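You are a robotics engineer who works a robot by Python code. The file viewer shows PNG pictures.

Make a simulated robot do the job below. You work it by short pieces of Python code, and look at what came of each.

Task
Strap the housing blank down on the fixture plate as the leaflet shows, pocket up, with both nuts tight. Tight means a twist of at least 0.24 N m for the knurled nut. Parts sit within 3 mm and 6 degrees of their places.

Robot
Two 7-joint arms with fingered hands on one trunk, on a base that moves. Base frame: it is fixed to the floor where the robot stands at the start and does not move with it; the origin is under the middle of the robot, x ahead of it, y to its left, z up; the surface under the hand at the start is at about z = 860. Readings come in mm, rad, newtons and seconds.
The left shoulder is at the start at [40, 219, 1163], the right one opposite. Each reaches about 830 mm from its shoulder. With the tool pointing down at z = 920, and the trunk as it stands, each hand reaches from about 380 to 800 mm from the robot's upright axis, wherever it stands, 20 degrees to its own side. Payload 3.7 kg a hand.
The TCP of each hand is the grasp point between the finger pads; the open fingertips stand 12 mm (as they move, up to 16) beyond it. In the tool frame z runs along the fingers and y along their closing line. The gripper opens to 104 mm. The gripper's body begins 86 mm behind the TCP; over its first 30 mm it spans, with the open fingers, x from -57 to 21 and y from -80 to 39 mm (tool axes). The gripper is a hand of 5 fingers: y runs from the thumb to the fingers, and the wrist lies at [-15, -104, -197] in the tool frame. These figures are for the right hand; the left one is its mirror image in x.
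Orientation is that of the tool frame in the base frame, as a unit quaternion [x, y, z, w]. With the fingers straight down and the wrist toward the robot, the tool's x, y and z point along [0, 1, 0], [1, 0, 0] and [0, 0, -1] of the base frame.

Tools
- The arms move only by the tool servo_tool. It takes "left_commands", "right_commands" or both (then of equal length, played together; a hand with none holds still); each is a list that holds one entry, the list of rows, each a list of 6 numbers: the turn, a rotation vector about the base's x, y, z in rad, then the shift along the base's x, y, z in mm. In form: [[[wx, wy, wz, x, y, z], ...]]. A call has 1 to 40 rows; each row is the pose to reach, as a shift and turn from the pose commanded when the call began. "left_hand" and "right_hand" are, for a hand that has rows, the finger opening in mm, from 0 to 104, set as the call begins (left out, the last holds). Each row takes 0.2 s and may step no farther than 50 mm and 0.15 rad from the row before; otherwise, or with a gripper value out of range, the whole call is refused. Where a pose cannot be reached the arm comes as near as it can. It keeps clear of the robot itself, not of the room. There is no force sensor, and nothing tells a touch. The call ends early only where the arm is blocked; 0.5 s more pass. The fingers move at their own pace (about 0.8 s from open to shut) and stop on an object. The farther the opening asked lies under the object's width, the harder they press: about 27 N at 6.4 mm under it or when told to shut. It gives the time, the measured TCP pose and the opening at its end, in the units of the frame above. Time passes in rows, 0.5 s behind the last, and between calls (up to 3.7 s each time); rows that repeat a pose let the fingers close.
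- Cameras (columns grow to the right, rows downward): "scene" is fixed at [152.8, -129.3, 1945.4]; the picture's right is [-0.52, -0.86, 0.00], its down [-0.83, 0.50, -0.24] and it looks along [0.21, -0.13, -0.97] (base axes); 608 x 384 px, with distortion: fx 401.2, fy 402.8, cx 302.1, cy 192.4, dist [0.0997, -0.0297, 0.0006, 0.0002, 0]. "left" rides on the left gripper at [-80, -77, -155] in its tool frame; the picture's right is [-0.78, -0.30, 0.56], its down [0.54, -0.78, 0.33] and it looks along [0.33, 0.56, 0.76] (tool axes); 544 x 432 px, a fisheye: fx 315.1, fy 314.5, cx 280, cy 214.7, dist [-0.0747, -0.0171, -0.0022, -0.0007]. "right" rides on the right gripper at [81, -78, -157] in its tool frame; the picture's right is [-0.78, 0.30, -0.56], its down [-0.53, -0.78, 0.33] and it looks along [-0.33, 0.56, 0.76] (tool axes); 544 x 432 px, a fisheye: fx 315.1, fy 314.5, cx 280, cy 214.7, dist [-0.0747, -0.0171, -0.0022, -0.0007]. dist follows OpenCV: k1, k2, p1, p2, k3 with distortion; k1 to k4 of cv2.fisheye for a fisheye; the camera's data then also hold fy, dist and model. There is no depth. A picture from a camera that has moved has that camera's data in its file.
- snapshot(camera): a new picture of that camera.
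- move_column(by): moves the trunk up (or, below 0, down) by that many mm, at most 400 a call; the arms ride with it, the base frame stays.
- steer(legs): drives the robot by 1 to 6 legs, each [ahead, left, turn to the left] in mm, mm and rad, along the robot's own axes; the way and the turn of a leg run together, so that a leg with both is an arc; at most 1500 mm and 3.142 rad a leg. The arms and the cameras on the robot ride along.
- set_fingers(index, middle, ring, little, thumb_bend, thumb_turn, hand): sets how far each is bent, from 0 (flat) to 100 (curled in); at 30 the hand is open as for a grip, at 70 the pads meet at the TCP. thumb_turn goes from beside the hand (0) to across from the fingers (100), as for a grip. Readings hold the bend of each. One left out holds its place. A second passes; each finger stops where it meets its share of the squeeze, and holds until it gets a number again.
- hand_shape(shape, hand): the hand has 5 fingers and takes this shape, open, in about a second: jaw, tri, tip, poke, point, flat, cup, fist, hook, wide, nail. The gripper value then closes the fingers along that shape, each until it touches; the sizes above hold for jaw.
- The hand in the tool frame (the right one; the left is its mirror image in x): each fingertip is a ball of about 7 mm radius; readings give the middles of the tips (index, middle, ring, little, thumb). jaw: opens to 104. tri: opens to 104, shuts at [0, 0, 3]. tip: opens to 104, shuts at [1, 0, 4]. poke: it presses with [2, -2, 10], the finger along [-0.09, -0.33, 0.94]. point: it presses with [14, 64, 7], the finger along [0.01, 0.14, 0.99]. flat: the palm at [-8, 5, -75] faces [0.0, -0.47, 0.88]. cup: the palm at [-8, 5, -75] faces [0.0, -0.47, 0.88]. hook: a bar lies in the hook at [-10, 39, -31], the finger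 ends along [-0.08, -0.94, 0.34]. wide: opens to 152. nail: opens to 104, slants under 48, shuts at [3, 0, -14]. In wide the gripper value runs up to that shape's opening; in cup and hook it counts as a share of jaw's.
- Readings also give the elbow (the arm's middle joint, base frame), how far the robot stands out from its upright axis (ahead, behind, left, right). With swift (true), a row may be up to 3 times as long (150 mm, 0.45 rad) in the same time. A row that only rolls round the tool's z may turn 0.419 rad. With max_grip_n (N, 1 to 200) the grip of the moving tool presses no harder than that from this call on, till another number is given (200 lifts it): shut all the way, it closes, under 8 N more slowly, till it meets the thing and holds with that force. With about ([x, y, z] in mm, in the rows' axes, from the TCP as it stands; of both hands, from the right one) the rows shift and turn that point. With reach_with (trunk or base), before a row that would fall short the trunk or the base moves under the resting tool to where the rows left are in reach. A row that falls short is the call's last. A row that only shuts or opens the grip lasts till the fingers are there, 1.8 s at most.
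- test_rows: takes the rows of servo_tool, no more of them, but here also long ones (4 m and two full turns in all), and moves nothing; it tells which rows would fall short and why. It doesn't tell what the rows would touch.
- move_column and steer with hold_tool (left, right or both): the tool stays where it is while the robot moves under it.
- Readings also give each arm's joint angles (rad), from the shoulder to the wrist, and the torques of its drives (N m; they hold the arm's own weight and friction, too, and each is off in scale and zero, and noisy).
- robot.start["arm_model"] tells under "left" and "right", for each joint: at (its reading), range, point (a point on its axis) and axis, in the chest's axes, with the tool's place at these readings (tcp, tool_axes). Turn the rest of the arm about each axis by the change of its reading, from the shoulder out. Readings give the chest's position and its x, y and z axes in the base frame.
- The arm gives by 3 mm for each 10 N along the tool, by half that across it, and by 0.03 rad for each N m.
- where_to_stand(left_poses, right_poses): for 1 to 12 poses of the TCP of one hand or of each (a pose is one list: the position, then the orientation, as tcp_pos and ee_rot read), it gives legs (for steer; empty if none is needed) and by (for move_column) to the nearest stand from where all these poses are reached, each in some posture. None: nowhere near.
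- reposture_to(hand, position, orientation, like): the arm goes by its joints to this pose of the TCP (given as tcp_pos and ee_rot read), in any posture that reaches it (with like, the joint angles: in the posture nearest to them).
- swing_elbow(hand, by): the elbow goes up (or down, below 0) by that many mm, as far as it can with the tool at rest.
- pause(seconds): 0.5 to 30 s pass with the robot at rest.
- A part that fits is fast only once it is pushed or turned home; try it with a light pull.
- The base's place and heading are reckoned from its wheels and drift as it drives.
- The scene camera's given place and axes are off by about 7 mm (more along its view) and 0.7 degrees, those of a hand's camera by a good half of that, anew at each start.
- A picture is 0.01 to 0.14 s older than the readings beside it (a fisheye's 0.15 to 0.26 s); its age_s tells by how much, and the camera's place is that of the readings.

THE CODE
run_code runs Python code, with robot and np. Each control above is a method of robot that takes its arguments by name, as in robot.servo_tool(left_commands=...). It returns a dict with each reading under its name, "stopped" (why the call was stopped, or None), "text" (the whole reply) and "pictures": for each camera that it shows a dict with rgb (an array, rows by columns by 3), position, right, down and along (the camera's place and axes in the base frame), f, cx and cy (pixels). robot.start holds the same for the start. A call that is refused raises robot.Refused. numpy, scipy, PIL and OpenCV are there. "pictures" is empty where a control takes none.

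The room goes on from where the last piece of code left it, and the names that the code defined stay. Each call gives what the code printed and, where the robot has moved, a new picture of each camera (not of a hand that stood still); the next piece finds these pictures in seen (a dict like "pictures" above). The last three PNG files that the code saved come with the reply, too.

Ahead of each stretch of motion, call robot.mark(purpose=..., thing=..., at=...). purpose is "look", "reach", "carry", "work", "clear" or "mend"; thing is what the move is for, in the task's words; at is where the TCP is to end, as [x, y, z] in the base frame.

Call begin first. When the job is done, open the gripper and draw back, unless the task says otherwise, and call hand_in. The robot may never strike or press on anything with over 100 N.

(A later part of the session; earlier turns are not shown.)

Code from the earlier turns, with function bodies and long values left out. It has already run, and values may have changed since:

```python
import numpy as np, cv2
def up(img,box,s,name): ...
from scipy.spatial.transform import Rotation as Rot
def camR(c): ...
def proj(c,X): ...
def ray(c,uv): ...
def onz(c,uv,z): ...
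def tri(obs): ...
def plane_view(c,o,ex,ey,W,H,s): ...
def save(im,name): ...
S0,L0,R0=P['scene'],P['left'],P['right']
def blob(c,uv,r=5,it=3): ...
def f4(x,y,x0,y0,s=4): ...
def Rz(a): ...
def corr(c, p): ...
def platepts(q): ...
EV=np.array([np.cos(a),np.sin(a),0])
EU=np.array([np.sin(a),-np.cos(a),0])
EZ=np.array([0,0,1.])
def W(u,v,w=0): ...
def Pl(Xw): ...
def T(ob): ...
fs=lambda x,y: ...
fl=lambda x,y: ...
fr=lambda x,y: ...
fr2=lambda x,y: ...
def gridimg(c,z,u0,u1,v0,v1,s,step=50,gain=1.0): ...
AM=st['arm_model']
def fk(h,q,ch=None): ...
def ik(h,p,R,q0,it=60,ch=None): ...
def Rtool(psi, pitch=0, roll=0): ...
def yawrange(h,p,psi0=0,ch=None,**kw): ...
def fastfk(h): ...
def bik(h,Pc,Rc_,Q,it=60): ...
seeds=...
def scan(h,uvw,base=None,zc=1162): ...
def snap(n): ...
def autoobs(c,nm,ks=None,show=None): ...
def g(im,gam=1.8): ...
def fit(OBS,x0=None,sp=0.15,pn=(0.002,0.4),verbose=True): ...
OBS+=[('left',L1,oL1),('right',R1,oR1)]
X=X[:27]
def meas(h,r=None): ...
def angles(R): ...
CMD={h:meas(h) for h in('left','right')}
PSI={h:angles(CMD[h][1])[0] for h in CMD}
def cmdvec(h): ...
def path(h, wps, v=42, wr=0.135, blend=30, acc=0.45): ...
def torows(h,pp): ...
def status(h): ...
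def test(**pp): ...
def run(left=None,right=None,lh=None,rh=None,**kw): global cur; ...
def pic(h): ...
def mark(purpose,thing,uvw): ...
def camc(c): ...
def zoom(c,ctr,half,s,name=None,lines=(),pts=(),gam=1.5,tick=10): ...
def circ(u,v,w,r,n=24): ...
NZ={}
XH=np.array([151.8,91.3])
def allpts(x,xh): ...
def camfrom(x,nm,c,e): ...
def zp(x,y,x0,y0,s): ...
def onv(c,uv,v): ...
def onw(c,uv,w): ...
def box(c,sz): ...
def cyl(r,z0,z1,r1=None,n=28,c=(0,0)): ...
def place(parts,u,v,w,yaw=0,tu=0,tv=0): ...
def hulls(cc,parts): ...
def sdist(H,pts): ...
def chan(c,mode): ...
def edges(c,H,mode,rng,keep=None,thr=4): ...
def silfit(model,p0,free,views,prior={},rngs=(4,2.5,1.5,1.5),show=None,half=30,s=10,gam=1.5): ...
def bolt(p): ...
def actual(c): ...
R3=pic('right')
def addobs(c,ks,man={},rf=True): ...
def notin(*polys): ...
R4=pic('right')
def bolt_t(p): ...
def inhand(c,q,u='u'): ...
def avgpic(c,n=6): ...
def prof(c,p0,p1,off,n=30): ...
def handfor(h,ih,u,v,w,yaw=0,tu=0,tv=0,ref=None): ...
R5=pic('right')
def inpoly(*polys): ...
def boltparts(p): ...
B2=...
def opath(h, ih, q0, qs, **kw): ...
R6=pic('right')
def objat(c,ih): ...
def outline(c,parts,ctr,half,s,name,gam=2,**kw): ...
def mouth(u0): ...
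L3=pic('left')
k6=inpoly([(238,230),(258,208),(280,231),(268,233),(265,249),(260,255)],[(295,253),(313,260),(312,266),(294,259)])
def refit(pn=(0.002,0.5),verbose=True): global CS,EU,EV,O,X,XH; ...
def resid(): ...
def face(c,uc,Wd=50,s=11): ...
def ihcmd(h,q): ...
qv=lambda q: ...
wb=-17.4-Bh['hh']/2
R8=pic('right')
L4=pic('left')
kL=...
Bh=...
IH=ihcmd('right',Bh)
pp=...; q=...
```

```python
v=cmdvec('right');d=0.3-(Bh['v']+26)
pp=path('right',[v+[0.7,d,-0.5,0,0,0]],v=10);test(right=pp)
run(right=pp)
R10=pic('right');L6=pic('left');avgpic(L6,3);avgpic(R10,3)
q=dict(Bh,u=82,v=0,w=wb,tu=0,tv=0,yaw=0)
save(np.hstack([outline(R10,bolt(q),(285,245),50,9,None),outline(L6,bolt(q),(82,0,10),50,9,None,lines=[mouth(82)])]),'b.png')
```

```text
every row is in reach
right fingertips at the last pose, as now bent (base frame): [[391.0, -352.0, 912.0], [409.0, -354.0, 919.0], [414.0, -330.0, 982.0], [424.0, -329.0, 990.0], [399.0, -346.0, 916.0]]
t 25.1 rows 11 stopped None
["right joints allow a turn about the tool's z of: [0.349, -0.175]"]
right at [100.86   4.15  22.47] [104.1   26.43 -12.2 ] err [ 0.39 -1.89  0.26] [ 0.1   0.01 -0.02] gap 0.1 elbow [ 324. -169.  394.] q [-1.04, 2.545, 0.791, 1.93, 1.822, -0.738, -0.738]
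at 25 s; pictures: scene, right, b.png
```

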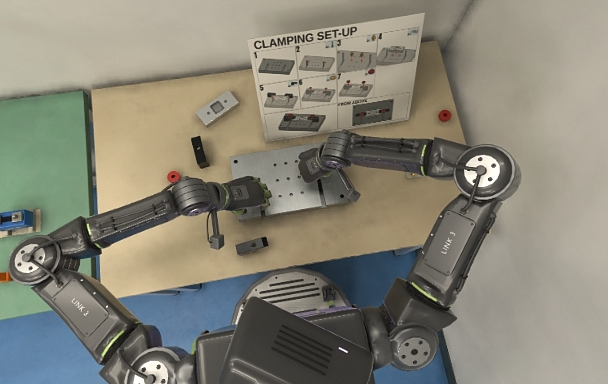

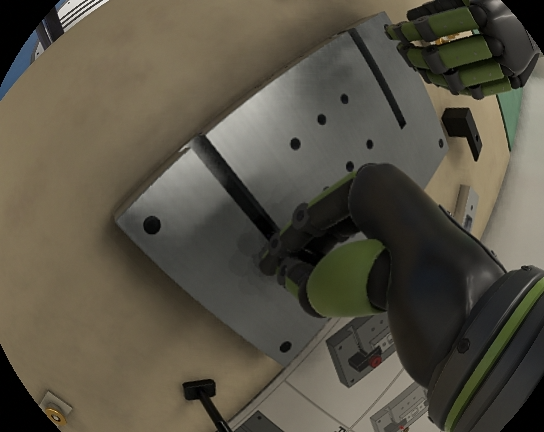

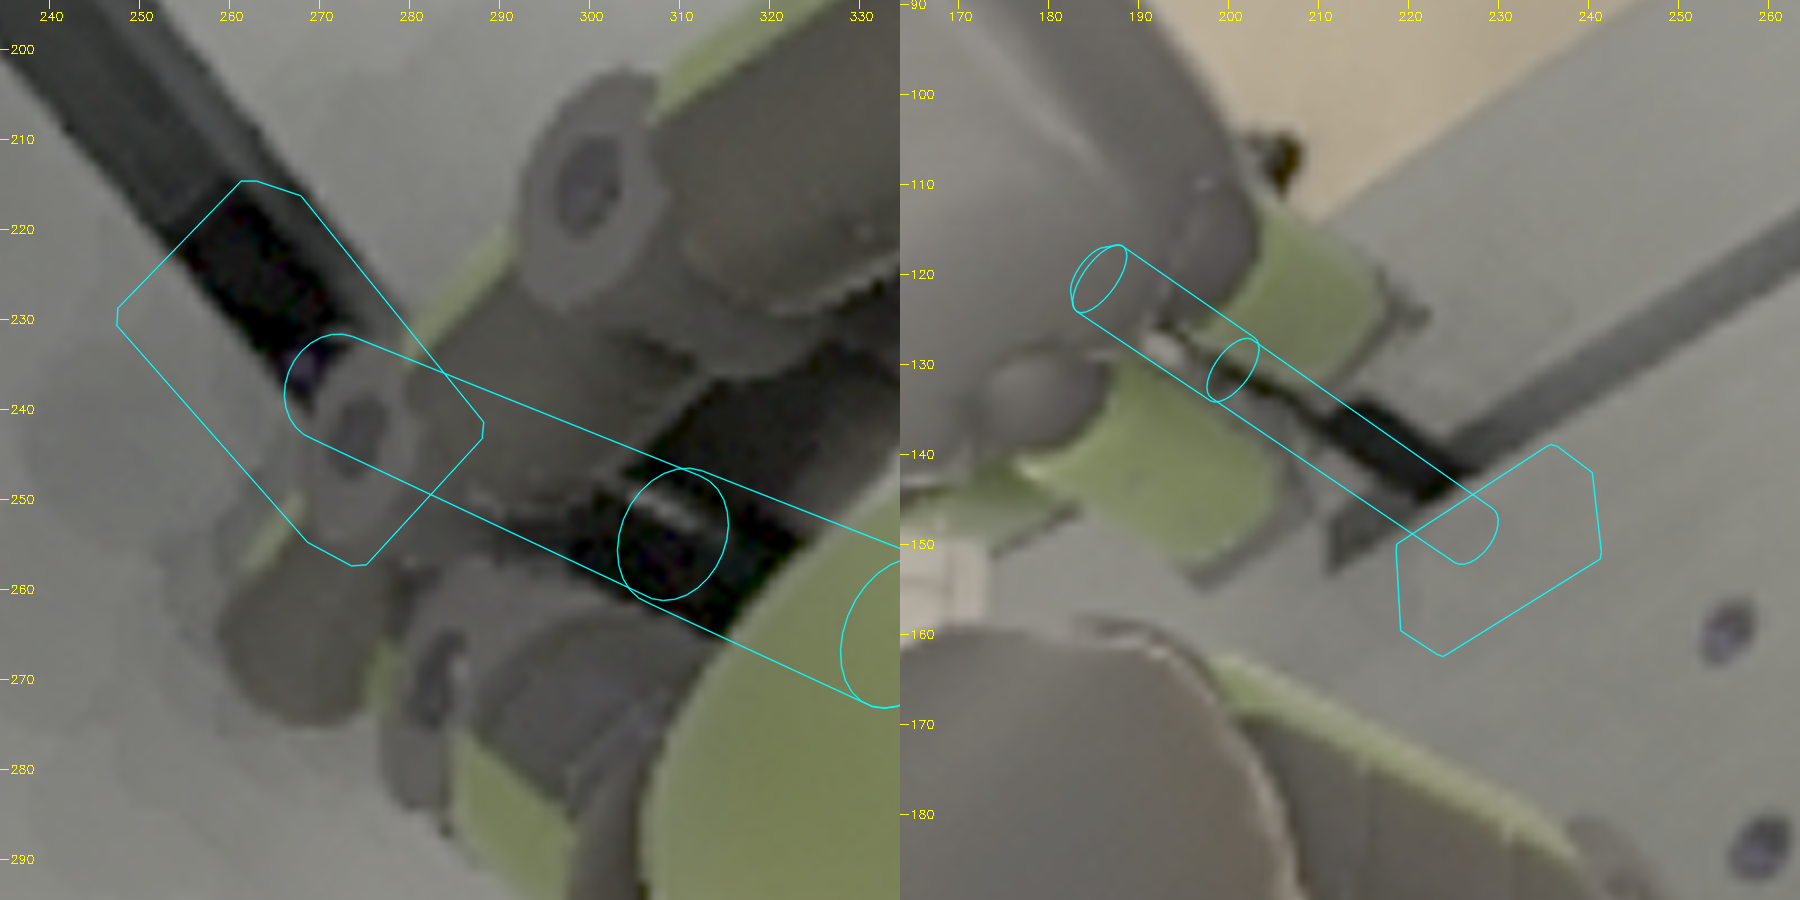

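```python
addobs(R10,['FL','FR','BR','BL','fl','fc','fr','ml','mc'])
def stud(p): return place([cyl(4.4,0,30)],p['u'],p['v'],0,0,p.get('tu',0),p.get('tv',0))
print(blob(L6,(313,318),8),blob(L4,(313,318),8))
addobs(L6,['FL','BL','fr','fc'],rf=False);NZ[len(OBS)-1]=np.zeros(6);refit(verbose=False)
silfit(stud,dict(u=82,v=-2),['v'],[(L6,'dark',inpoly([(213,132),(226,140),(222,146),(209,138)]))])
B1=dict(B2,u=221,v=63,w=-36,yaw=45,hh=8.5,ch=1,hw=17.5,hl=29.3,H=80,tu=0,tv=0)
print(Pl(tri([(camc(R10),(199.5,389)),(camc(R0),f4(760,145,50,220)),(camc(L3),(200.5,111.5))])[0]))
B1=silfit(bolt,B1,['u','v','w','yaw','H'],[(R10,'dark'),(R0,'dark'),(L3,'dark'),(R8,'dark')],rngs=(5,4,3,2,1.5),show='a.png',half=38,s=6)
```

```text
plate [ 430.68 -257.5   894.68   -0.36   29.97   44.95  135.16   72.06    0.22] -20.81 [149.13  89.1 ] sd [0.48 0.4  0.75]
left [ 0.37 -0.66 -0.19] [  4.29  -0.08 -10.9 ] sd [0.12 0.11 0.09] [0.65 0.74 0.78]
right [-0.08  0.41 -0.34] [-0.88 -2.   -2.71] sd [0.08 0.06 0.09] [0.49 0.52 0.73]
cost 137.6 last noise [-0.05  0.01  0.03] [-0.78  0.39  1.24] {'ml': [0.2, -0.0], 'mc': [0.1, 0.0], 'fl': [0.2, 0.1], 'fc': [0.1, 0.1], 'fr': [-0.0, -0.1], 'BL': [-0.1, 0.4], 'BR': [-0.0, 0.0], 'FL': [-2.8, -2.9], 'FR': [-0.1, -0.1]}
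[313.01 318.27] [312.91 318.61]
{'v': (-3.32, 0.33)} n [11] med 0.21
[220.57  65.98 -32.15]
{'u': (221.26, 0.08), 'v': (66.36, 0.13), 'w': (-37.35, 0.17), 'yaw': (44.5, 0.62), 'H': (79.7, 0.33)} n [220, 148, 152, 109] med 0.2
at 25 s; pictures: a.png
```

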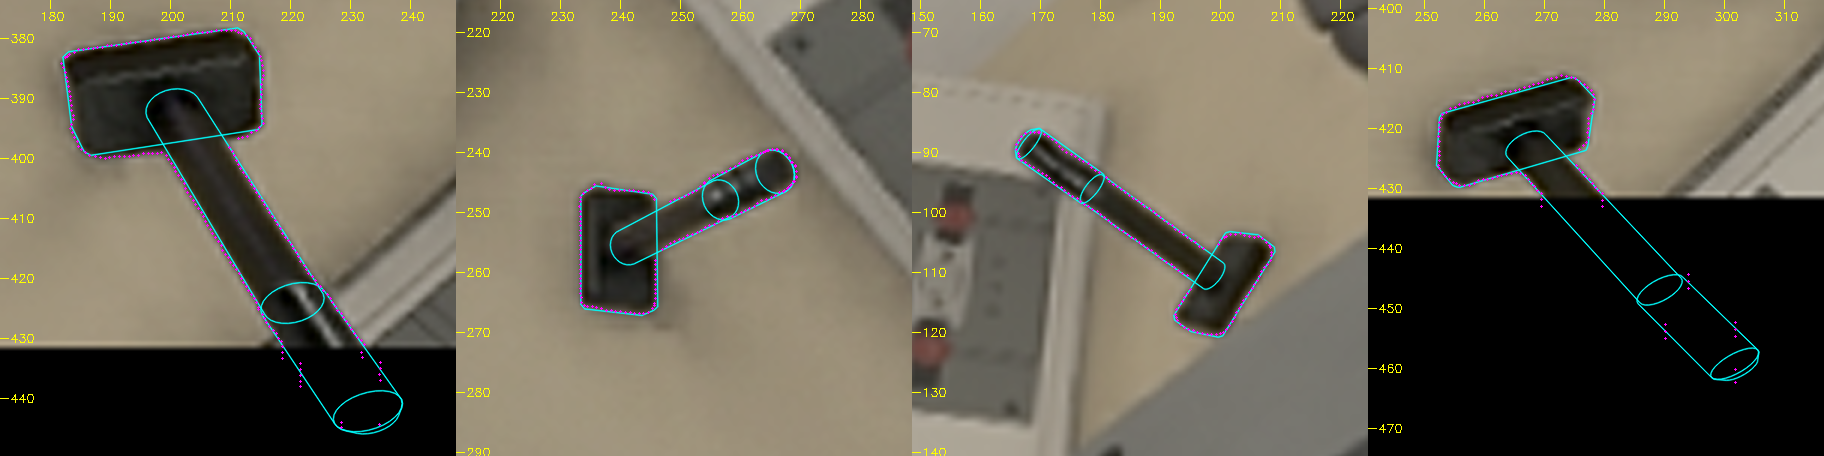

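```python
for nm,c,o in OBS:
    if c is R10:o.pop('FL')
refit(verbose=False)
v=cmdvec('right');run(right=[v+[0,1.8,0,0,0,0],v+[0,3.0,0,0,0,0]])
L7=pic('left');avgpic(L7,3);addobs(L7,['FL','BL','fr','fc'],rf=False);refit(verbose=False)
s_=silfit(stud,dict(u=82,v=0),['v'],[(L7,'dark',inpoly([(210,133),(224,142),(220,148),(206,139)]))],show='a.png',half=25,s=16)
```

```text
t 25.8 rows 2 stopped None
["right joints allow a turn about the tool's z of: [0.349, -0.175]"]
right at [98.94  6.29 23.61] [104.09  26.43 -12.2 ] err [-1.49 -2.5   1.36] [ 0.1   0.01 -0.02] gap 0.1 elbow [ 323. -166.  396.] q [-1.044, 2.546, 0.794, 1.92, 1.831, -0.742, -0.749]
{'v': (0.69, 0.27)} n [17] med 0.1
at 26 s; pictures: scene, a.png
```

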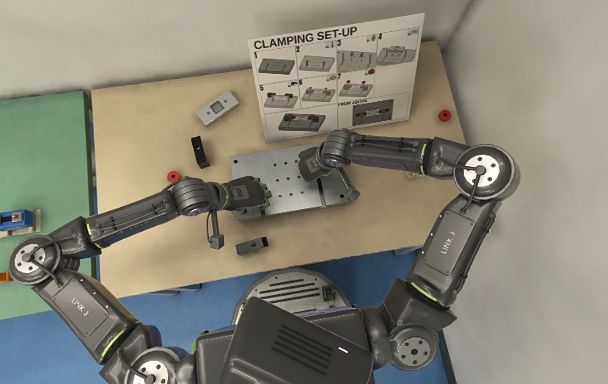

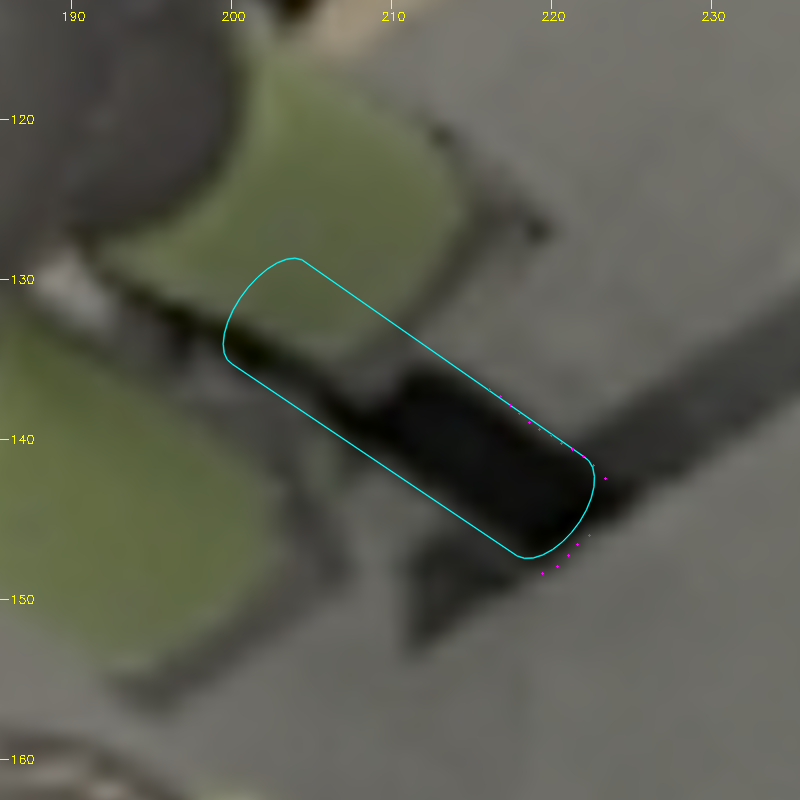

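```python
v=cmdvec('right')
pp=path('right',[v+[0,-1.0,62,0,0,0]],v=14);test(right=pp)
mark('clear','T-bolt',pp[-1])
r=robot.set_fingers(hand='right',thumb_bend=58);cur=r;print(r['right_fingertips'],r['right_bend'])
run(right=pp);print(cur['right_fingertips'],cur['right_bend'])
L8=pic('left');avgpic(L8,3);addobs(L8,['FL','BL','fr','fc'],rf=False);refit(verbose=False)
R11=pic('right');avgpic(R11,3)
q=dict(B1,u=82,v=0,w=-22.3,tu=0,tv=0,yaw=0)
save(np.hstack([outline(R11,bolt(q),(82,0,20),50,9,None),outline(L8,bolt(q),(82,0,20),50,9,None)]),'b.png')
```

```text
every row is in reach
right fingertips at the last pose, as now bent (base frame): [[393.0, -352.0, 974.0], [411.0, -355.0, 982.0], [416.0, -331.0, 1044.0], [426.0, -330.0, 1052.0], [401.0, -346.0, 978.0]]
[[8.0, -0.1, 1.2], [-8.6, -0.5, 0.1], [-24.8, -5.1, -64.7], [-36.9, -6.0, -70.8], [-3.2, -22.8, 1.9]] [72.0, 73.0, 100.0, 100.0, 58.0, 100.0]
t 28.8 rows 7 stopped None
["right joints allow a turn about the tool's z of: [1.571, -0.349]"]
right at [99.87  7.21 85.06] [103.87  26.54 -12.27] err [-0.54 -0.6   0.86] [ 0.19 -0.08 -0.26] gap 8.6 elbow [ 333. -186.  417.] q [-0.932, 2.508, 0.867, 1.918, 1.962, -0.878, -0.817]
[[6.9, -3.5, -0.5], [-8.3, -3.9, -1.2], [-24.8, -5.1, -64.7], [-36.9, -6.0, -70.8], [-3.7, -23.6, 3.3]] [73.0, 74.0, 100.0, 100.0, 58.0, 100.0]
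at 29 s; pictures: scene, right, b.png
```

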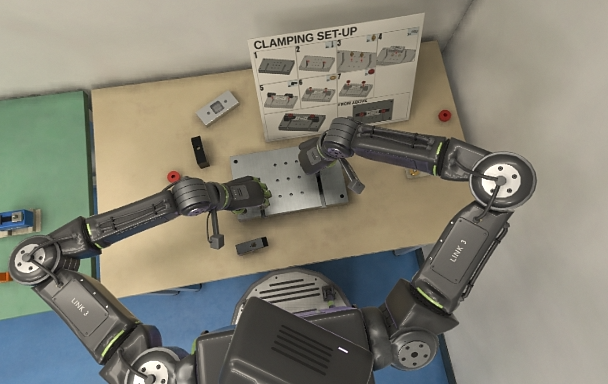

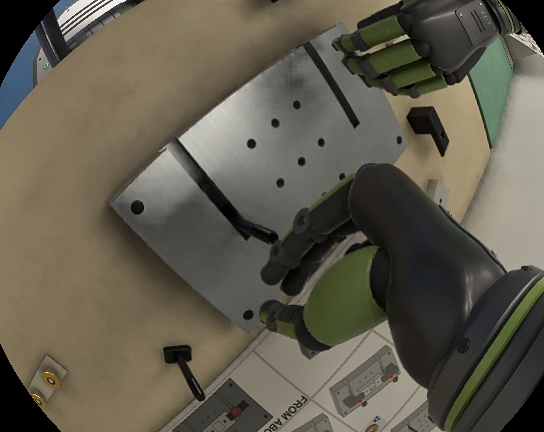

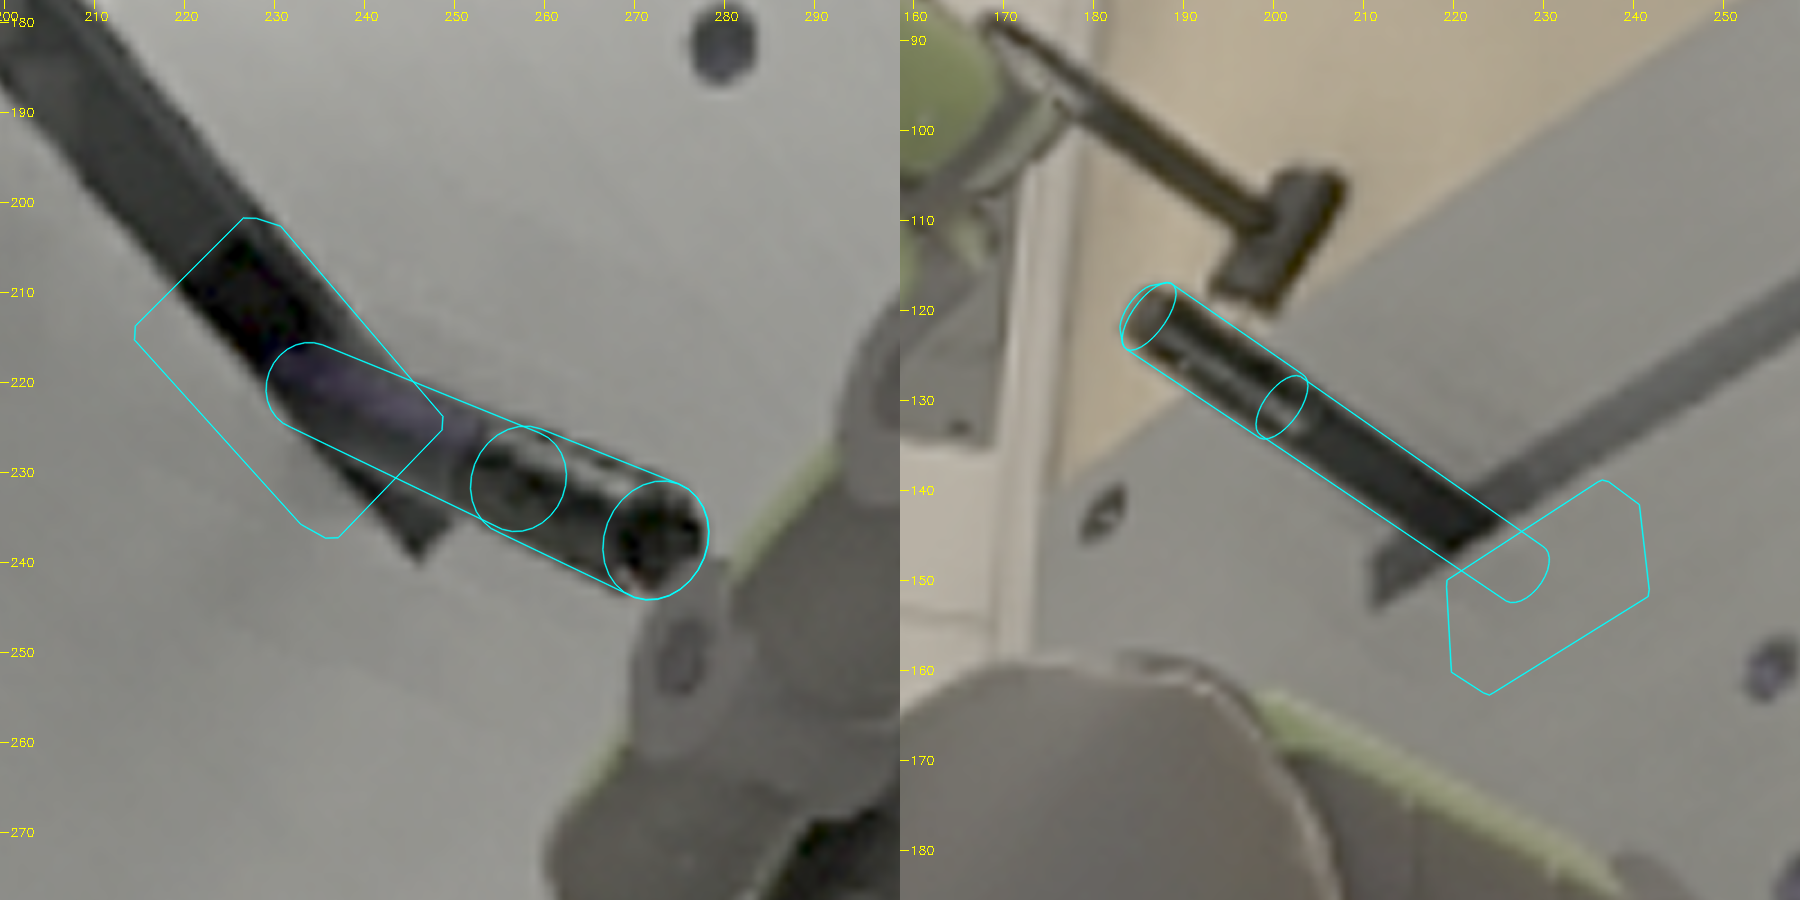

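```python
addobs(R11,['FR','BR','BL','fl','fc','fr','ml','mc','mr'])
def testw(h,wps):
    pp=np.array([np.r_[w,np.zeros(6-len(w))] for w in wps]);r=robot.test_rows(**{h+'_commands':[torows(h,pp)]});print([l for l in r['text'].split('\n') if 'fingertips' not in l])
for p0 in(-20,0,15,30,45):
    print(p0,end=' ');testw('right',[(221,66,90,p0+44.5),(221,66,7,p0+44.5),(221,66,25,p0+44.5),(200,-110,25,p0+30),(0,-118,25,p0),(-82,-112,22,p0),(-82,0,22,p0),(-82,0,90,p0)])
```

```text
plate [ 430.51 -257.51  895.04   -0.36   29.96   44.92  135.08   72.05    0.13] -20.82 [149.06  89.11] sd [0.44 0.36 0.7 ]
left [ 0.41 -0.59 -0.2 ] [  4.57  -0.41 -11.44] sd [0.1  0.09 0.08] [0.58 0.63 0.68]
right [-0.08  0.41 -0.34] [-0.82 -2.13 -2.77] sd [0.08 0.06 0.08] [0.47 0.51 0.7 ]
cost 88.9 last noise [-0.07  0.01  0.05] [ 0.45  0.26 -0.47] {'ml': [-0.0, -0.0], 'mc': [0.0, 0.0], 'mr': [0.1, -0.1], 'fl': [0.0, -0.0], 'fc': [-0.1, 0.1], 'fr': [0.0, 0.1], 'BL': [-0.1, 0.0], 'BR': [0.1, -0.1], 'FR': [0.0, -0.0]}
-20 ['right hand would fall short: row 4, 5, 6, 7, 8 (row 4: joint 4 at its end (1 is at the shoulder); short by 17.0 mm and 0.017 rad; another posture of the arm reaches the last pose; with reach_with the robot looks for a place from which the rows are in reach)']
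0 ['right hand would fall short: row 5, 6, 7, 8 (row 5: joint 4 at its end (1 is at the shoulder); short by 180.0 mm and 0.471 rad; another posture of the arm reaches the last pose; with reach_with the robot looks for a place from which the rows are in reach)']
15 ['right hand would fall short: row 5, 6, 7, 8 (row 5: joint 2, 4, 5 at its end (1 is at the shoulder); short by 142.0 mm and 0.367 rad; another posture of the arm reaches the last pose; with reach_with the robot looks for a place from which the rows are in reach)']
30 ['right hand would fall short: row 5, 6, 7, 8 (row 5: joint 2, 4, 5 at its end (1 is at the shoulder); short by 112.0 mm and 0.297 rad; another posture of the arm reaches the last pose; with reach_with the robot looks for a place from which the rows are in reach)']
45 ['right hand would fall short: row 2, 5, 6, 7, 8 (row 2: joint 1, 5 at its end (1 is at the shoulder); short by 11.0 mm and 0.0 rad; another posture of the arm reaches the last pose; with reach_with the robot looks for a place from which the rows are in reach)']
at 29 s; pictures: scene
```

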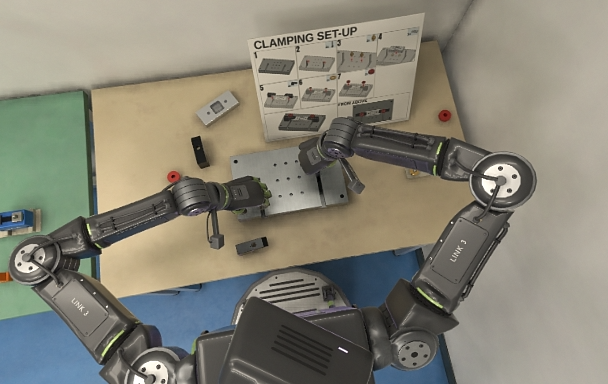

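```python
for p0 in(-30,-15,0,15,30):
    print(p0,end=' ');testw('right',[(221,66,90,p0+44.5),(221,66,7,p0+44.5),(221,50,65,p0+44.5),(140,-30,65,p0+40),(60,-50,65,p0+30),(-30,-60,65,p0+10),(-82,-112,60,p0),(-82,-112,22,p0),(-82,0,22,p0),(-82,0,90,p0)])
```

```text
-30 ['right hand would fall short: row 6, 7, 8, 9, 10 (row 6: joint 1, 2 at its end (1 is at the shoulder); short by 68.0 mm and 0.279 rad; another posture of the arm reaches the last pose; with reach_with the robot looks for a place from which the rows are in reach)']
-15 ['right hand would fall short: row 6, 7, 8, 9, 10 (row 6: joint 1, 2 at its end (1 is at the shoulder); short by 49.0 mm and 0.192 rad; another posture of the arm reaches the last pose; with reach_with the robot looks for a place from which the rows are in reach)']
0 ['right hand would fall short: row 6, 7, 8, 9, 10 (row 6: joint 1, 2 at its end (1 is at the shoulder); short by 30.0 mm and 0.105 rad; another posture of the arm reaches the last pose; with reach_with the robot looks for a place from which the rows are in reach)']
15 ['right hand would fall short: row 6, 7, 8, 9, 10 (row 6: joint 1, 2 at its end (1 is at the shoulder); short by 12.0 mm and 0.052 rad; another posture of the arm reaches the last pose; with reach_with the robot looks for a place from which the rows are in reach)']
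30 ['right hand would fall short: row 7, 8, 9, 10 (row 7: joint 1, 2 at its end (1 is at the shoulder); short by 69.0 mm and 0.157 rad; another posture of the arm reaches the last pose; with reach_with the robot looks for a place from which the rows are in reach)']
at 29 s; pictures: scene
```

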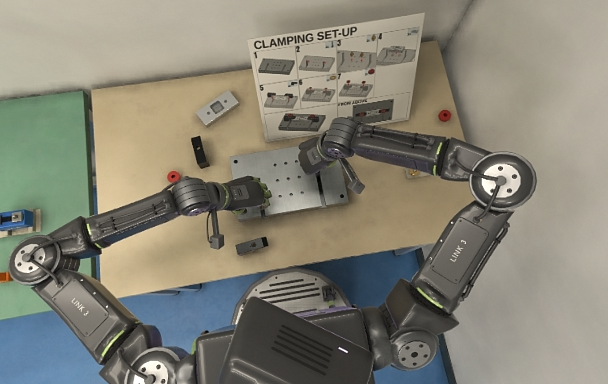

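```python
def postures(h,uvwa,n=60):
    cp=np.array(cur['chest position']);Rb=np.array(cur['chest axes']).T
    rg=np.array(AM[h]['range']);Q=np.random.RandomState(0).uniform(rg[:,0],rg[:,1],(n,7))*0.5+seeds[np.arange(n)%5]*0.5
    Q,e,Ps=bik(h,Rb.T@(W(*uvwa[:3])-cp),np.tile(Rb.T@Rtool(*uvwa[3:]),(n,1,1)),Q,80)
    ok=e<2e-3;Q=Q[ok];El=np.array([Pl(Rb@p+cp) for p in Ps[ok,3]]);i=np.argsort(El[:,2]);return Q[i],El[i]
def jline(h,q1,n=9):
    q0=np.array(cur[h+'_joint angles'])
    for t in np.linspace(0,1,n):
        tp,R,pts,ax=fk(h,q0+(q1-q0)*t);print('  tcp',np.round(Pl(tp)),np.round(angles(R)),'wrist',np.round(Pl(pts[5])),'elbow',np.round(Pl(pts[3])))
Q,El=postures('right',(221,66,90,60))
for q_,e_ in list(zip(Q,El))[::4]:print(q_,np.round(e_))
j=np.argmin(np.abs(El[:,2]-170));print(Q[j]);jline('right',Q[j])
```

```text
[ 0.81  0.48  0.01  1.56  1.08 -1.95 -0.72] [ 303. -190.   90.]
[ 0.81  0.5  -0.01  1.56  1.1  -1.94 -0.71] [ 308. -191.   91.]
[ 0.82  0.63 -0.15  1.56  1.24 -1.81 -0.66] [ 339. -204.  107.]
[ 0.84  0.72 -0.27  1.56  1.35 -1.71 -0.63] [ 360. -213.  123.]
[ 0.89  0.82 -0.42  1.56  1.46 -1.6  -0.61] [ 382. -222.  145.]
[ 0.92  0.85 -0.48  1.56  1.49 -1.56 -0.61] [ 388. -225.  152.]
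[ 0.93  0.87 -0.5   1.56  1.51 -1.54 -0.61] [ 391. -226.  156.]
[ 0.95  0.89 -0.54  1.56  1.53 -1.52 -0.6 ] [ 394. -228.  162.]
[ 1.01  0.94 -0.66  1.56  1.6  -1.45 -0.6 ] [ 404. -232.  178.]
[ 1.09  0.99 -0.81  1.56  1.67 -1.37 -0.61] [ 413. -236.  197.]
[ 1.27  1.06 -1.08  1.56  1.79 -1.25 -0.63] [ 423. -241.  228.]
[ 1.61  1.1  -1.57  1.56  1.98 -1.08 -0.69] [ 428. -245.  277.]
[ 1.84 -0.35  1.89  1.56 -1.31 -1.75 -2.21] [  65. -109.  344.]
[-0.93  2.2   0.67  1.56  2.51 -0.79 -0.98] [ 404. -240.  375.]
[-0.74  2.52  0.15  1.56  0.13  0.69  1.63] [ 338. -218.  449.]
[ 0.97  0.91 -0.59  1.56  1.56 -1.49 -0.6 ]
  tcp [98.  6. 86.] [104.  27. -12.] wrist [111. -25. 307.] elbow [ 331. -186.  417.]
  tcp [220.  34. 141.] [ 88.  30. -19.] wrist [211. -24. 357.] elbow [ 381. -252.  431.]
  tcp [324.  23. 174.] [ 72.  27. -23.] wrist [305. -48. 385.] elbow [ 422. -316.  416.]
  tcp [396.  -3. 175.] [ 57.  20. -22.] wrist [383. -79. 385.] elbow [ 451. -364.  374.]
  tcp [428. -23. 148.] [ 47.  13. -18.] wrist [435. -99. 358.] elbow [ 467. -388.  317.]
  tcp [419. -22. 110.] [ 43.   7. -11.] wrist [456. -96. 318.] elbow [ 470. -383.  255.]
  tcp [375.   1.  81.] [44.  3. -4.] wrist [442. -67. 283.] elbow [ 459. -349.  203.]
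  tcp [305.  34.  73.] [51.  0. -0.] wrist [395. -21. 270.] elbow [ 435. -294.  172.]
  tcp [221.  66.  90.] [60. -0.  0.] wrist [319.  27. 287.] elbow [ 398. -229.  168.]
at 29 s; pictures: none, as the robot has not moved
```

```python
def jeval(h,q1,p1):
    q0=np.array(cur[h+'_joint angles']);p0=meas(h)[0];d=p1-p0;out=[]
    for t in np.linspace(0,1,25):
        tp,R,pts,ax=fk(h,q0+(q1-q0)*t);s=np.clip((tp-p0)@d/(d@d),0,1)
        out.append([np.linalg.norm(tp-p0-s*d),Pl(tp)[2],Pl(pts[5])[0],Pl(pts[3])[0],Pl(tp+R@[81,-78,-157])[0],Pl(tp)[1]])
    out=np.array(out);return out[:,0].max(),out[:,1].min(),*out[:,2:].max(0)
for tgt in[(221,66,100,45),(221,66,100,60),(221,66,100,80),(221,66,100,30),(245,40,110,60)]:
    Q,El=postures('right',tgt);ok=(Q[:,0]>0)&(Q[:,1]>0.2)
    for q_,e_ in list(zip(Q[ok],El[ok]))[::9]:print(tgt,q_,np.round(e_),np.round(jeval('right',q_,W(*tgt[:3]))))
```

```text
(221, 66, 100, 45) [ 0.77  0.44  0.07  1.69  0.92 -1.95 -0.5 ] [ 293. -192.   78.] [263.  67. 455. 471. 382.  66.]
(221, 66, 100, 45) [ 0.77  0.58 -0.07  1.69  1.07 -1.83 -0.42] [ 328. -206.   93.] [247.  72. 447. 471. 371.  66.]
(221, 66, 100, 45) [ 0.84  0.82 -0.34  1.69  1.3  -1.58 -0.32] [ 382. -229.  135.] [225.  80. 436. 471. 357.  66.]
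(221, 66, 100, 45) [ 0.92  0.93 -0.53  1.69  1.41 -1.45 -0.29] [ 404. -240.  164.] [219.  83. 433. 471. 353.  66.]
(221, 66, 100, 45) [ 1.07  1.04 -0.78  1.69  1.53 -1.31 -0.28] [ 421. -248.  198.] [218.  84. 434. 471. 352.  66.]
(221, 66, 100, 45) [ 1.71  1.15 -1.67  1.69  1.82 -0.97 -0.31] [ 436. -260.  289.] [232.  74. 453. 471. 365.  66.]
(221, 66, 100, 60) [ 0.83  0.5  -0.01  1.56  1.11 -1.95 -0.7 ] [ 308. -187.   97.] [267.  68. 473. 471. 400.  66.]
(221, 66, 100, 60) [ 0.86  0.69 -0.23  1.56  1.32 -1.76 -0.63] [ 354. -206.  123.] [246.  75. 463. 471. 387.  66.]
(221, 66, 100, 60) [ 0.92  0.83 -0.43  1.56  1.47 -1.61 -0.6 ] [ 383. -219.  151.] [235.  79. 458. 471. 381.  66.]
(221, 66, 100, 60) [ 0.97  0.88 -0.54  1.56  1.53 -1.54 -0.59] [ 393. -224.  165.] [232.  80. 456. 471. 379.  66.]
(221, 66, 100, 60) [ 1.12  0.99 -0.81  1.56  1.68 -1.39 -0.6 ] [ 413. -234.  201.] [229.  81. 457. 471. 377.  66.]
(221, 66, 100, 60) [ 1.89  1.08 -1.92  1.56  2.15 -0.99 -0.75] [ 425. -246.  315.] [236.  62. 475. 471. 387.  66.]
(221, 66, 100, 80) [ 0.95  0.59 -0.21  1.36  1.35 -1.96 -0.98] [ 329. -179.  131.] [276.  65. 497. 471. 426.  66.]
(221, 66, 100, 80) [ 0.98  0.68 -0.35  1.36  1.47 -1.86 -0.96] [ 350. -187.  146.] [266.  68. 493. 471. 421.  66.]
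(221, 66, 100, 80) [ 1.04  0.77 -0.52  1.36  1.6  -1.75 -0.96] [ 370. -196.  166.] [258.  70. 489. 471. 417.  66.]
(221, 66, 100, 80) [ 1.09  0.83 -0.65  1.36  1.68 -1.68 -0.96] [ 381. -201.  181.] [254.  71. 488. 471. 415.  66.]
(221, 66, 100, 80) [ 1.4   0.97 -1.21  1.36  1.99 -1.43 -1.03] [ 407. -214.  244.] [248.  66. 490. 471. 414.  66.]
(221, 66, 100, 30) [ 0.73  0.4   0.09  1.8   0.74 -1.95 -0.3 ] [ 279. -196.   65.] [261.  65. 437. 471. 365.  66.]
(221, 66, 100, 30) [ 0.73  0.64 -0.13  1.8   0.98 -1.75 -0.12] [ 343. -220.   93.] [233.  73. 423. 471. 346.  66.]
(221, 66, 100, 30) [ 0.81  0.86 -0.37  1.8   1.17 -1.53 -0.01] [ 390. -239.  136.] [217.  80. 414. 471. 334.  66.]
(221, 66, 100, 30) [ 0.88  0.94 -0.51  1.8   1.24 -1.44  0.03] [ 406. -247.  159.] [213.  82. 413. 471. 332.  66.]
(221, 66, 100, 30) [ 1.1   1.09 -0.86  1.8   1.37 -1.25  0.08] [ 428. -258.  208.] [214.  84. 416. 471. 332.  66.]
(245, 40, 110, 60) [ 0.79  0.62  0.    1.62  1.23 -1.95 -0.66] [ 339. -209.  102.] [221.  86. 462. 471. 388.  40.]
(245, 40, 110, 60) [ 0.81  0.78 -0.18  1.62  1.4  -1.78 -0.62] [ 376. -228.  126.] [204.  86. 453. 471. 379.  40.]
(245, 40, 110, 60) [ 0.88  0.93 -0.39  1.62  1.55 -1.61 -0.6 ] [ 405. -245.  159.] [194.  86. 448. 471. 372.  40.]
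(245, 40, 110, 60) [ 0.92  0.99 -0.5   1.62  1.61 -1.55 -0.6 ] [ 414. -251.  174.] [191.  86. 447. 471. 371.  40.]
(245, 40, 110, 60) [ 1.13  1.12 -0.85  1.62  1.77 -1.37 -0.62] [ 433. -263.  217.] [192.  86. 450. 471. 371.  40.]
at 29 s; pictures: none, as the robot has not moved
```

```python
def repost(h,tgt,like):
    global cur
    p=W(*tgt[:3]);R=Rtool(*tgt[3:])
    cur=robot.reposture_to(hand=h,position=[float(x) for x in p],orientation=[float(x) for x in Rot.from_matrix(R).as_quat()],like=[float(x) for x in like])
    CMD[h]=(p,R);PSI[h]=tgt[3];print(cur['time_s'],cur['stopped']);status(h)
def shape(h,s):
    global cur
    cur=robot.hand_shape(shape=s,hand=h);print(cur[h+'_fingertips'],cur[h+'_bend'],cur[h+'_finger_gap'])
mark('reach','second T-bolt',(221,66,8))
repost('right',(245,40,110,60),[0.88,0.93,-0.39,1.62,1.55,-1.61,-0.6])
shape('right','tip');status('right')
for p0 in(0,15,30,45):
    print(p0,end=' ');testw('right',[(221,66,70,p0+44.5),(221,66,7,p0+44.5),(221,50,65,p0+44.5),(140,-30,65,p0+40),(60,-50,65,p0+30),(-30,-60,65,p0+10),(-82,-112,60,p0),(-82,-112,22,p0),(-82,0,22,p0),(-82,0,90,p0)])
R12=pic('right');zoom(R12,(272,216),(272,216),2,'a.png',pts=[Pl(p) for p in allpts(X,XH).values()],tick=50)
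```

```text
33.4 None
right at [244.59  39.3  110.16] [60.15  0.05  0.1 ] err [-0.41 -0.7   0.16] [-0.11  0.01  0.15] gap 8.6 elbow [ 406. -243.  158.] q [0.881, 0.925, -0.391, 1.632, 1.548, -1.625, -0.588]
[[0.2, 58.4, 2.7], [-9.4, -5.2, -44.8], [-25.0, -7.6, -59.6], [-36.0, -8.1, -64.3], [0.1, -58.9, 1.9]] [30.0, 92.0, 98.0, 98.0, 35.0, 98.0] 97.7
right at [244.5   39.27 110.06] [60.15  0.05  0.1 ] err [-0.5  -0.73  0.06] [-0.11  0.01  0.15] gap 97.7 elbow [ 406. -243.  158.] q [0.881, 0.925, -0.391, 1.632, 1.548, -1.625, -0.588]
0 ['every row is in reach']
15 ['every row is in reach']
30 ['every row is in reach']
45 ['every row is in reach']
a.png x0,y0,s 0 0 2
at 36 s; pictures: scene, right, a.png
```

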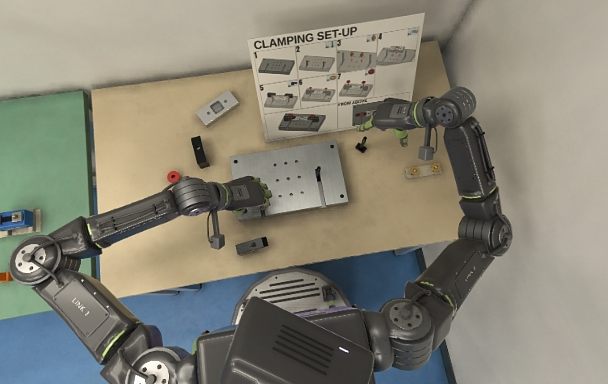

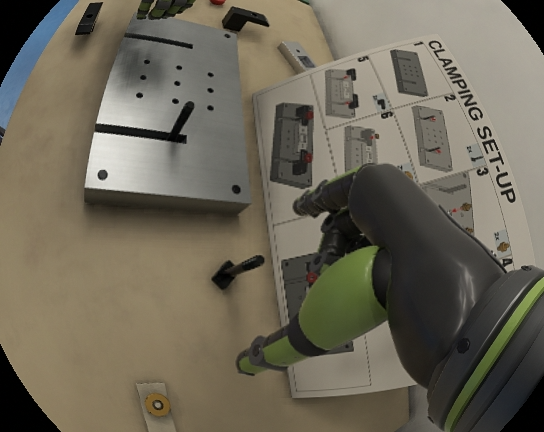

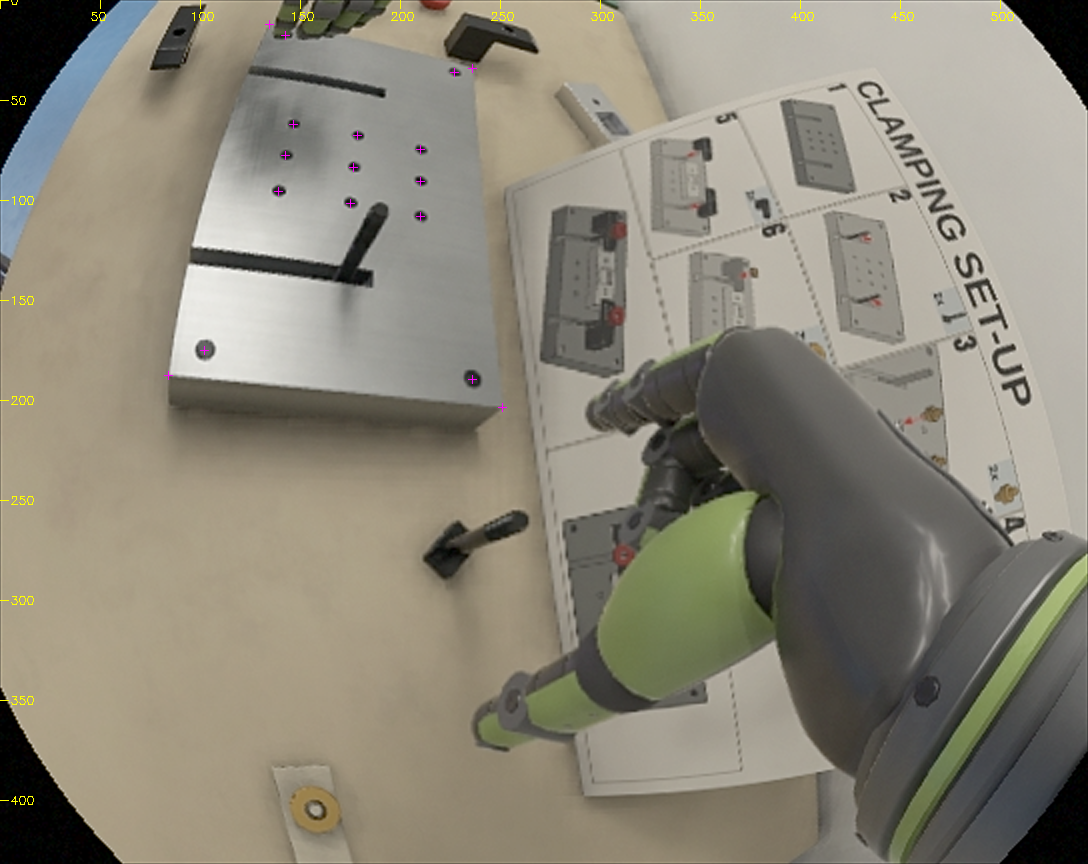

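```python
avgpic(R12,3);addobs(R12,['FR','BR','BL','fl','fc','fr','ml','mc','mr','bl','bc','br'])
B1=silfit(bolt,B1,['u','v','w','yaw','H'],[(R12,'dark'),(R11,'dark'),(R0,'dark'),(L3,'dark')],rngs=(2,1.5))
p,R=actual(R12);e=Pl(p)-Pl(CMD['right'][0]);print(e)
R_=np.c_[EU,EV,EZ].T@Rtool(60);off=R_@np.array([0.6,0,0])
gu,gv=B1['u']-off[0]-e[0],B1['v']-off[1]-e[1]
pr=path('right',[dict(p=(gu,gv,68,60),v=22),dict(p=(gu,gv,13,60),v=15)],blend=14)
pl_=path('left',[(-266,-12,72,-70)],v=30)
test(right=pr);test(left=pl_)
run(left=pl_,right=pr,rh=28);print(cur['right_fingertips'])
R13=pic('right');L9=pic('left');avgpic(R13,3);avgpic(L9,5)
outline(R13,bolt(B1),(285,270),70,7,'a.png');zoom(L9,(272,216),(272,216),2,'b.png',pts=[Pl(p) for p in allpts(X,XH).values()],tick=50)
```

```text
plate [ 430.57 -257.46  895.08   -0.36   29.96   44.93  135.08   72.06    0.15] -20.79 [149.06  89.11] sd [0.42 0.34 0.68]
left [ 0.43 -0.58 -0.19] [  4.59  -0.48 -11.49] sd [0.09 0.09 0.08] [0.57 0.62 0.68]
right [-0.09  0.42 -0.32] [-0.74 -2.07 -2.81] sd [0.07 0.06 0.07] [0.44 0.47 0.7 ]
cost 91.4 last noise [-0.02  0.04 -0.  ] [-0.22 -0.14 -0.02] {'bl': [0.0, -0.2], 'bc': [-0.0, -0.1], 'br': [-0.0, -0.1], 'ml': [0.1, -0.1], 'mc': [-0.0, -0.0], 'mr': [0.0, -0.0], 'fl': [-0.0, 0.0], 'fc': [0.0, 0.0], 'fr': [0.0, 0.0], 'BL': [-0.1, 0.3], 'BR': [-0.1, 0.1], 'FR': [-0.1, 0.1]}
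{'u': (220.97, 0.04), 'v': (65.95, 0.08), 'w': (-36.63, 0.16), 'yaw': (44.56, 0.53), 'H': (79.99, 0.2)} n [195, 216, 149, 153] med 0.2
[-0.3  -0.89  0.04]
every row is in reach
right fingertips at the last pose, as now bent (base frame): [[459.0, -452.0, 905.0], [417.0, -498.0, 955.0], [425.0, -512.0, 964.0], [431.0, -521.0, 970.0], [368.0, -526.0, 906.0]]
every row is in reach
left fingertips at the last pose, as now bent (base frame): [[508.0, -25.0, 964.0], [525.0, -26.0, 964.0], [541.0, -27.0, 968.0], [557.0, -29.0, 980.0], [515.0, 19.0, 965.0]]
t 43.1 rows 9 stopped None
["left joints allow a turn about the tool's z of: [2.793, -2.967]", "right joints allow a turn about the tool's z of: [1.92, -2.269]"]
left at [-268.21  -11.31   73.92] [-70.01  -0.23  -0.23] err [-2.21  0.69  1.92] [-0.13 -0.29 -0.01] gap 29.1 elbow [-563. -256.  253.] q [1.463, 1.164, -1.424, 1.941, 1.852, -1.049, -0.511]
right at [220.13  65.75  11.82] [60.12  0.05  0.1 ] err [-1.43 -1.61 -1.18] [-0.11  0.01  0.12] gap 26.3 elbow [ 384. -242.  116.] q [0.747, 0.826, -0.463, 1.548, 1.422, -1.443, -0.695]
[[0.0, 21.4, 3.2], [-9.3, -3.4, -46.2], [-25.7, -6.5, -54.5], [-36.2, -8.5, -61.3], [-0.5, -22.1, 2.9]]
a.png [215 200] 7
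b.png x0,y0,s 0 0 2
at 43 s; pictures: scene, right, left, a.png, b.png
```

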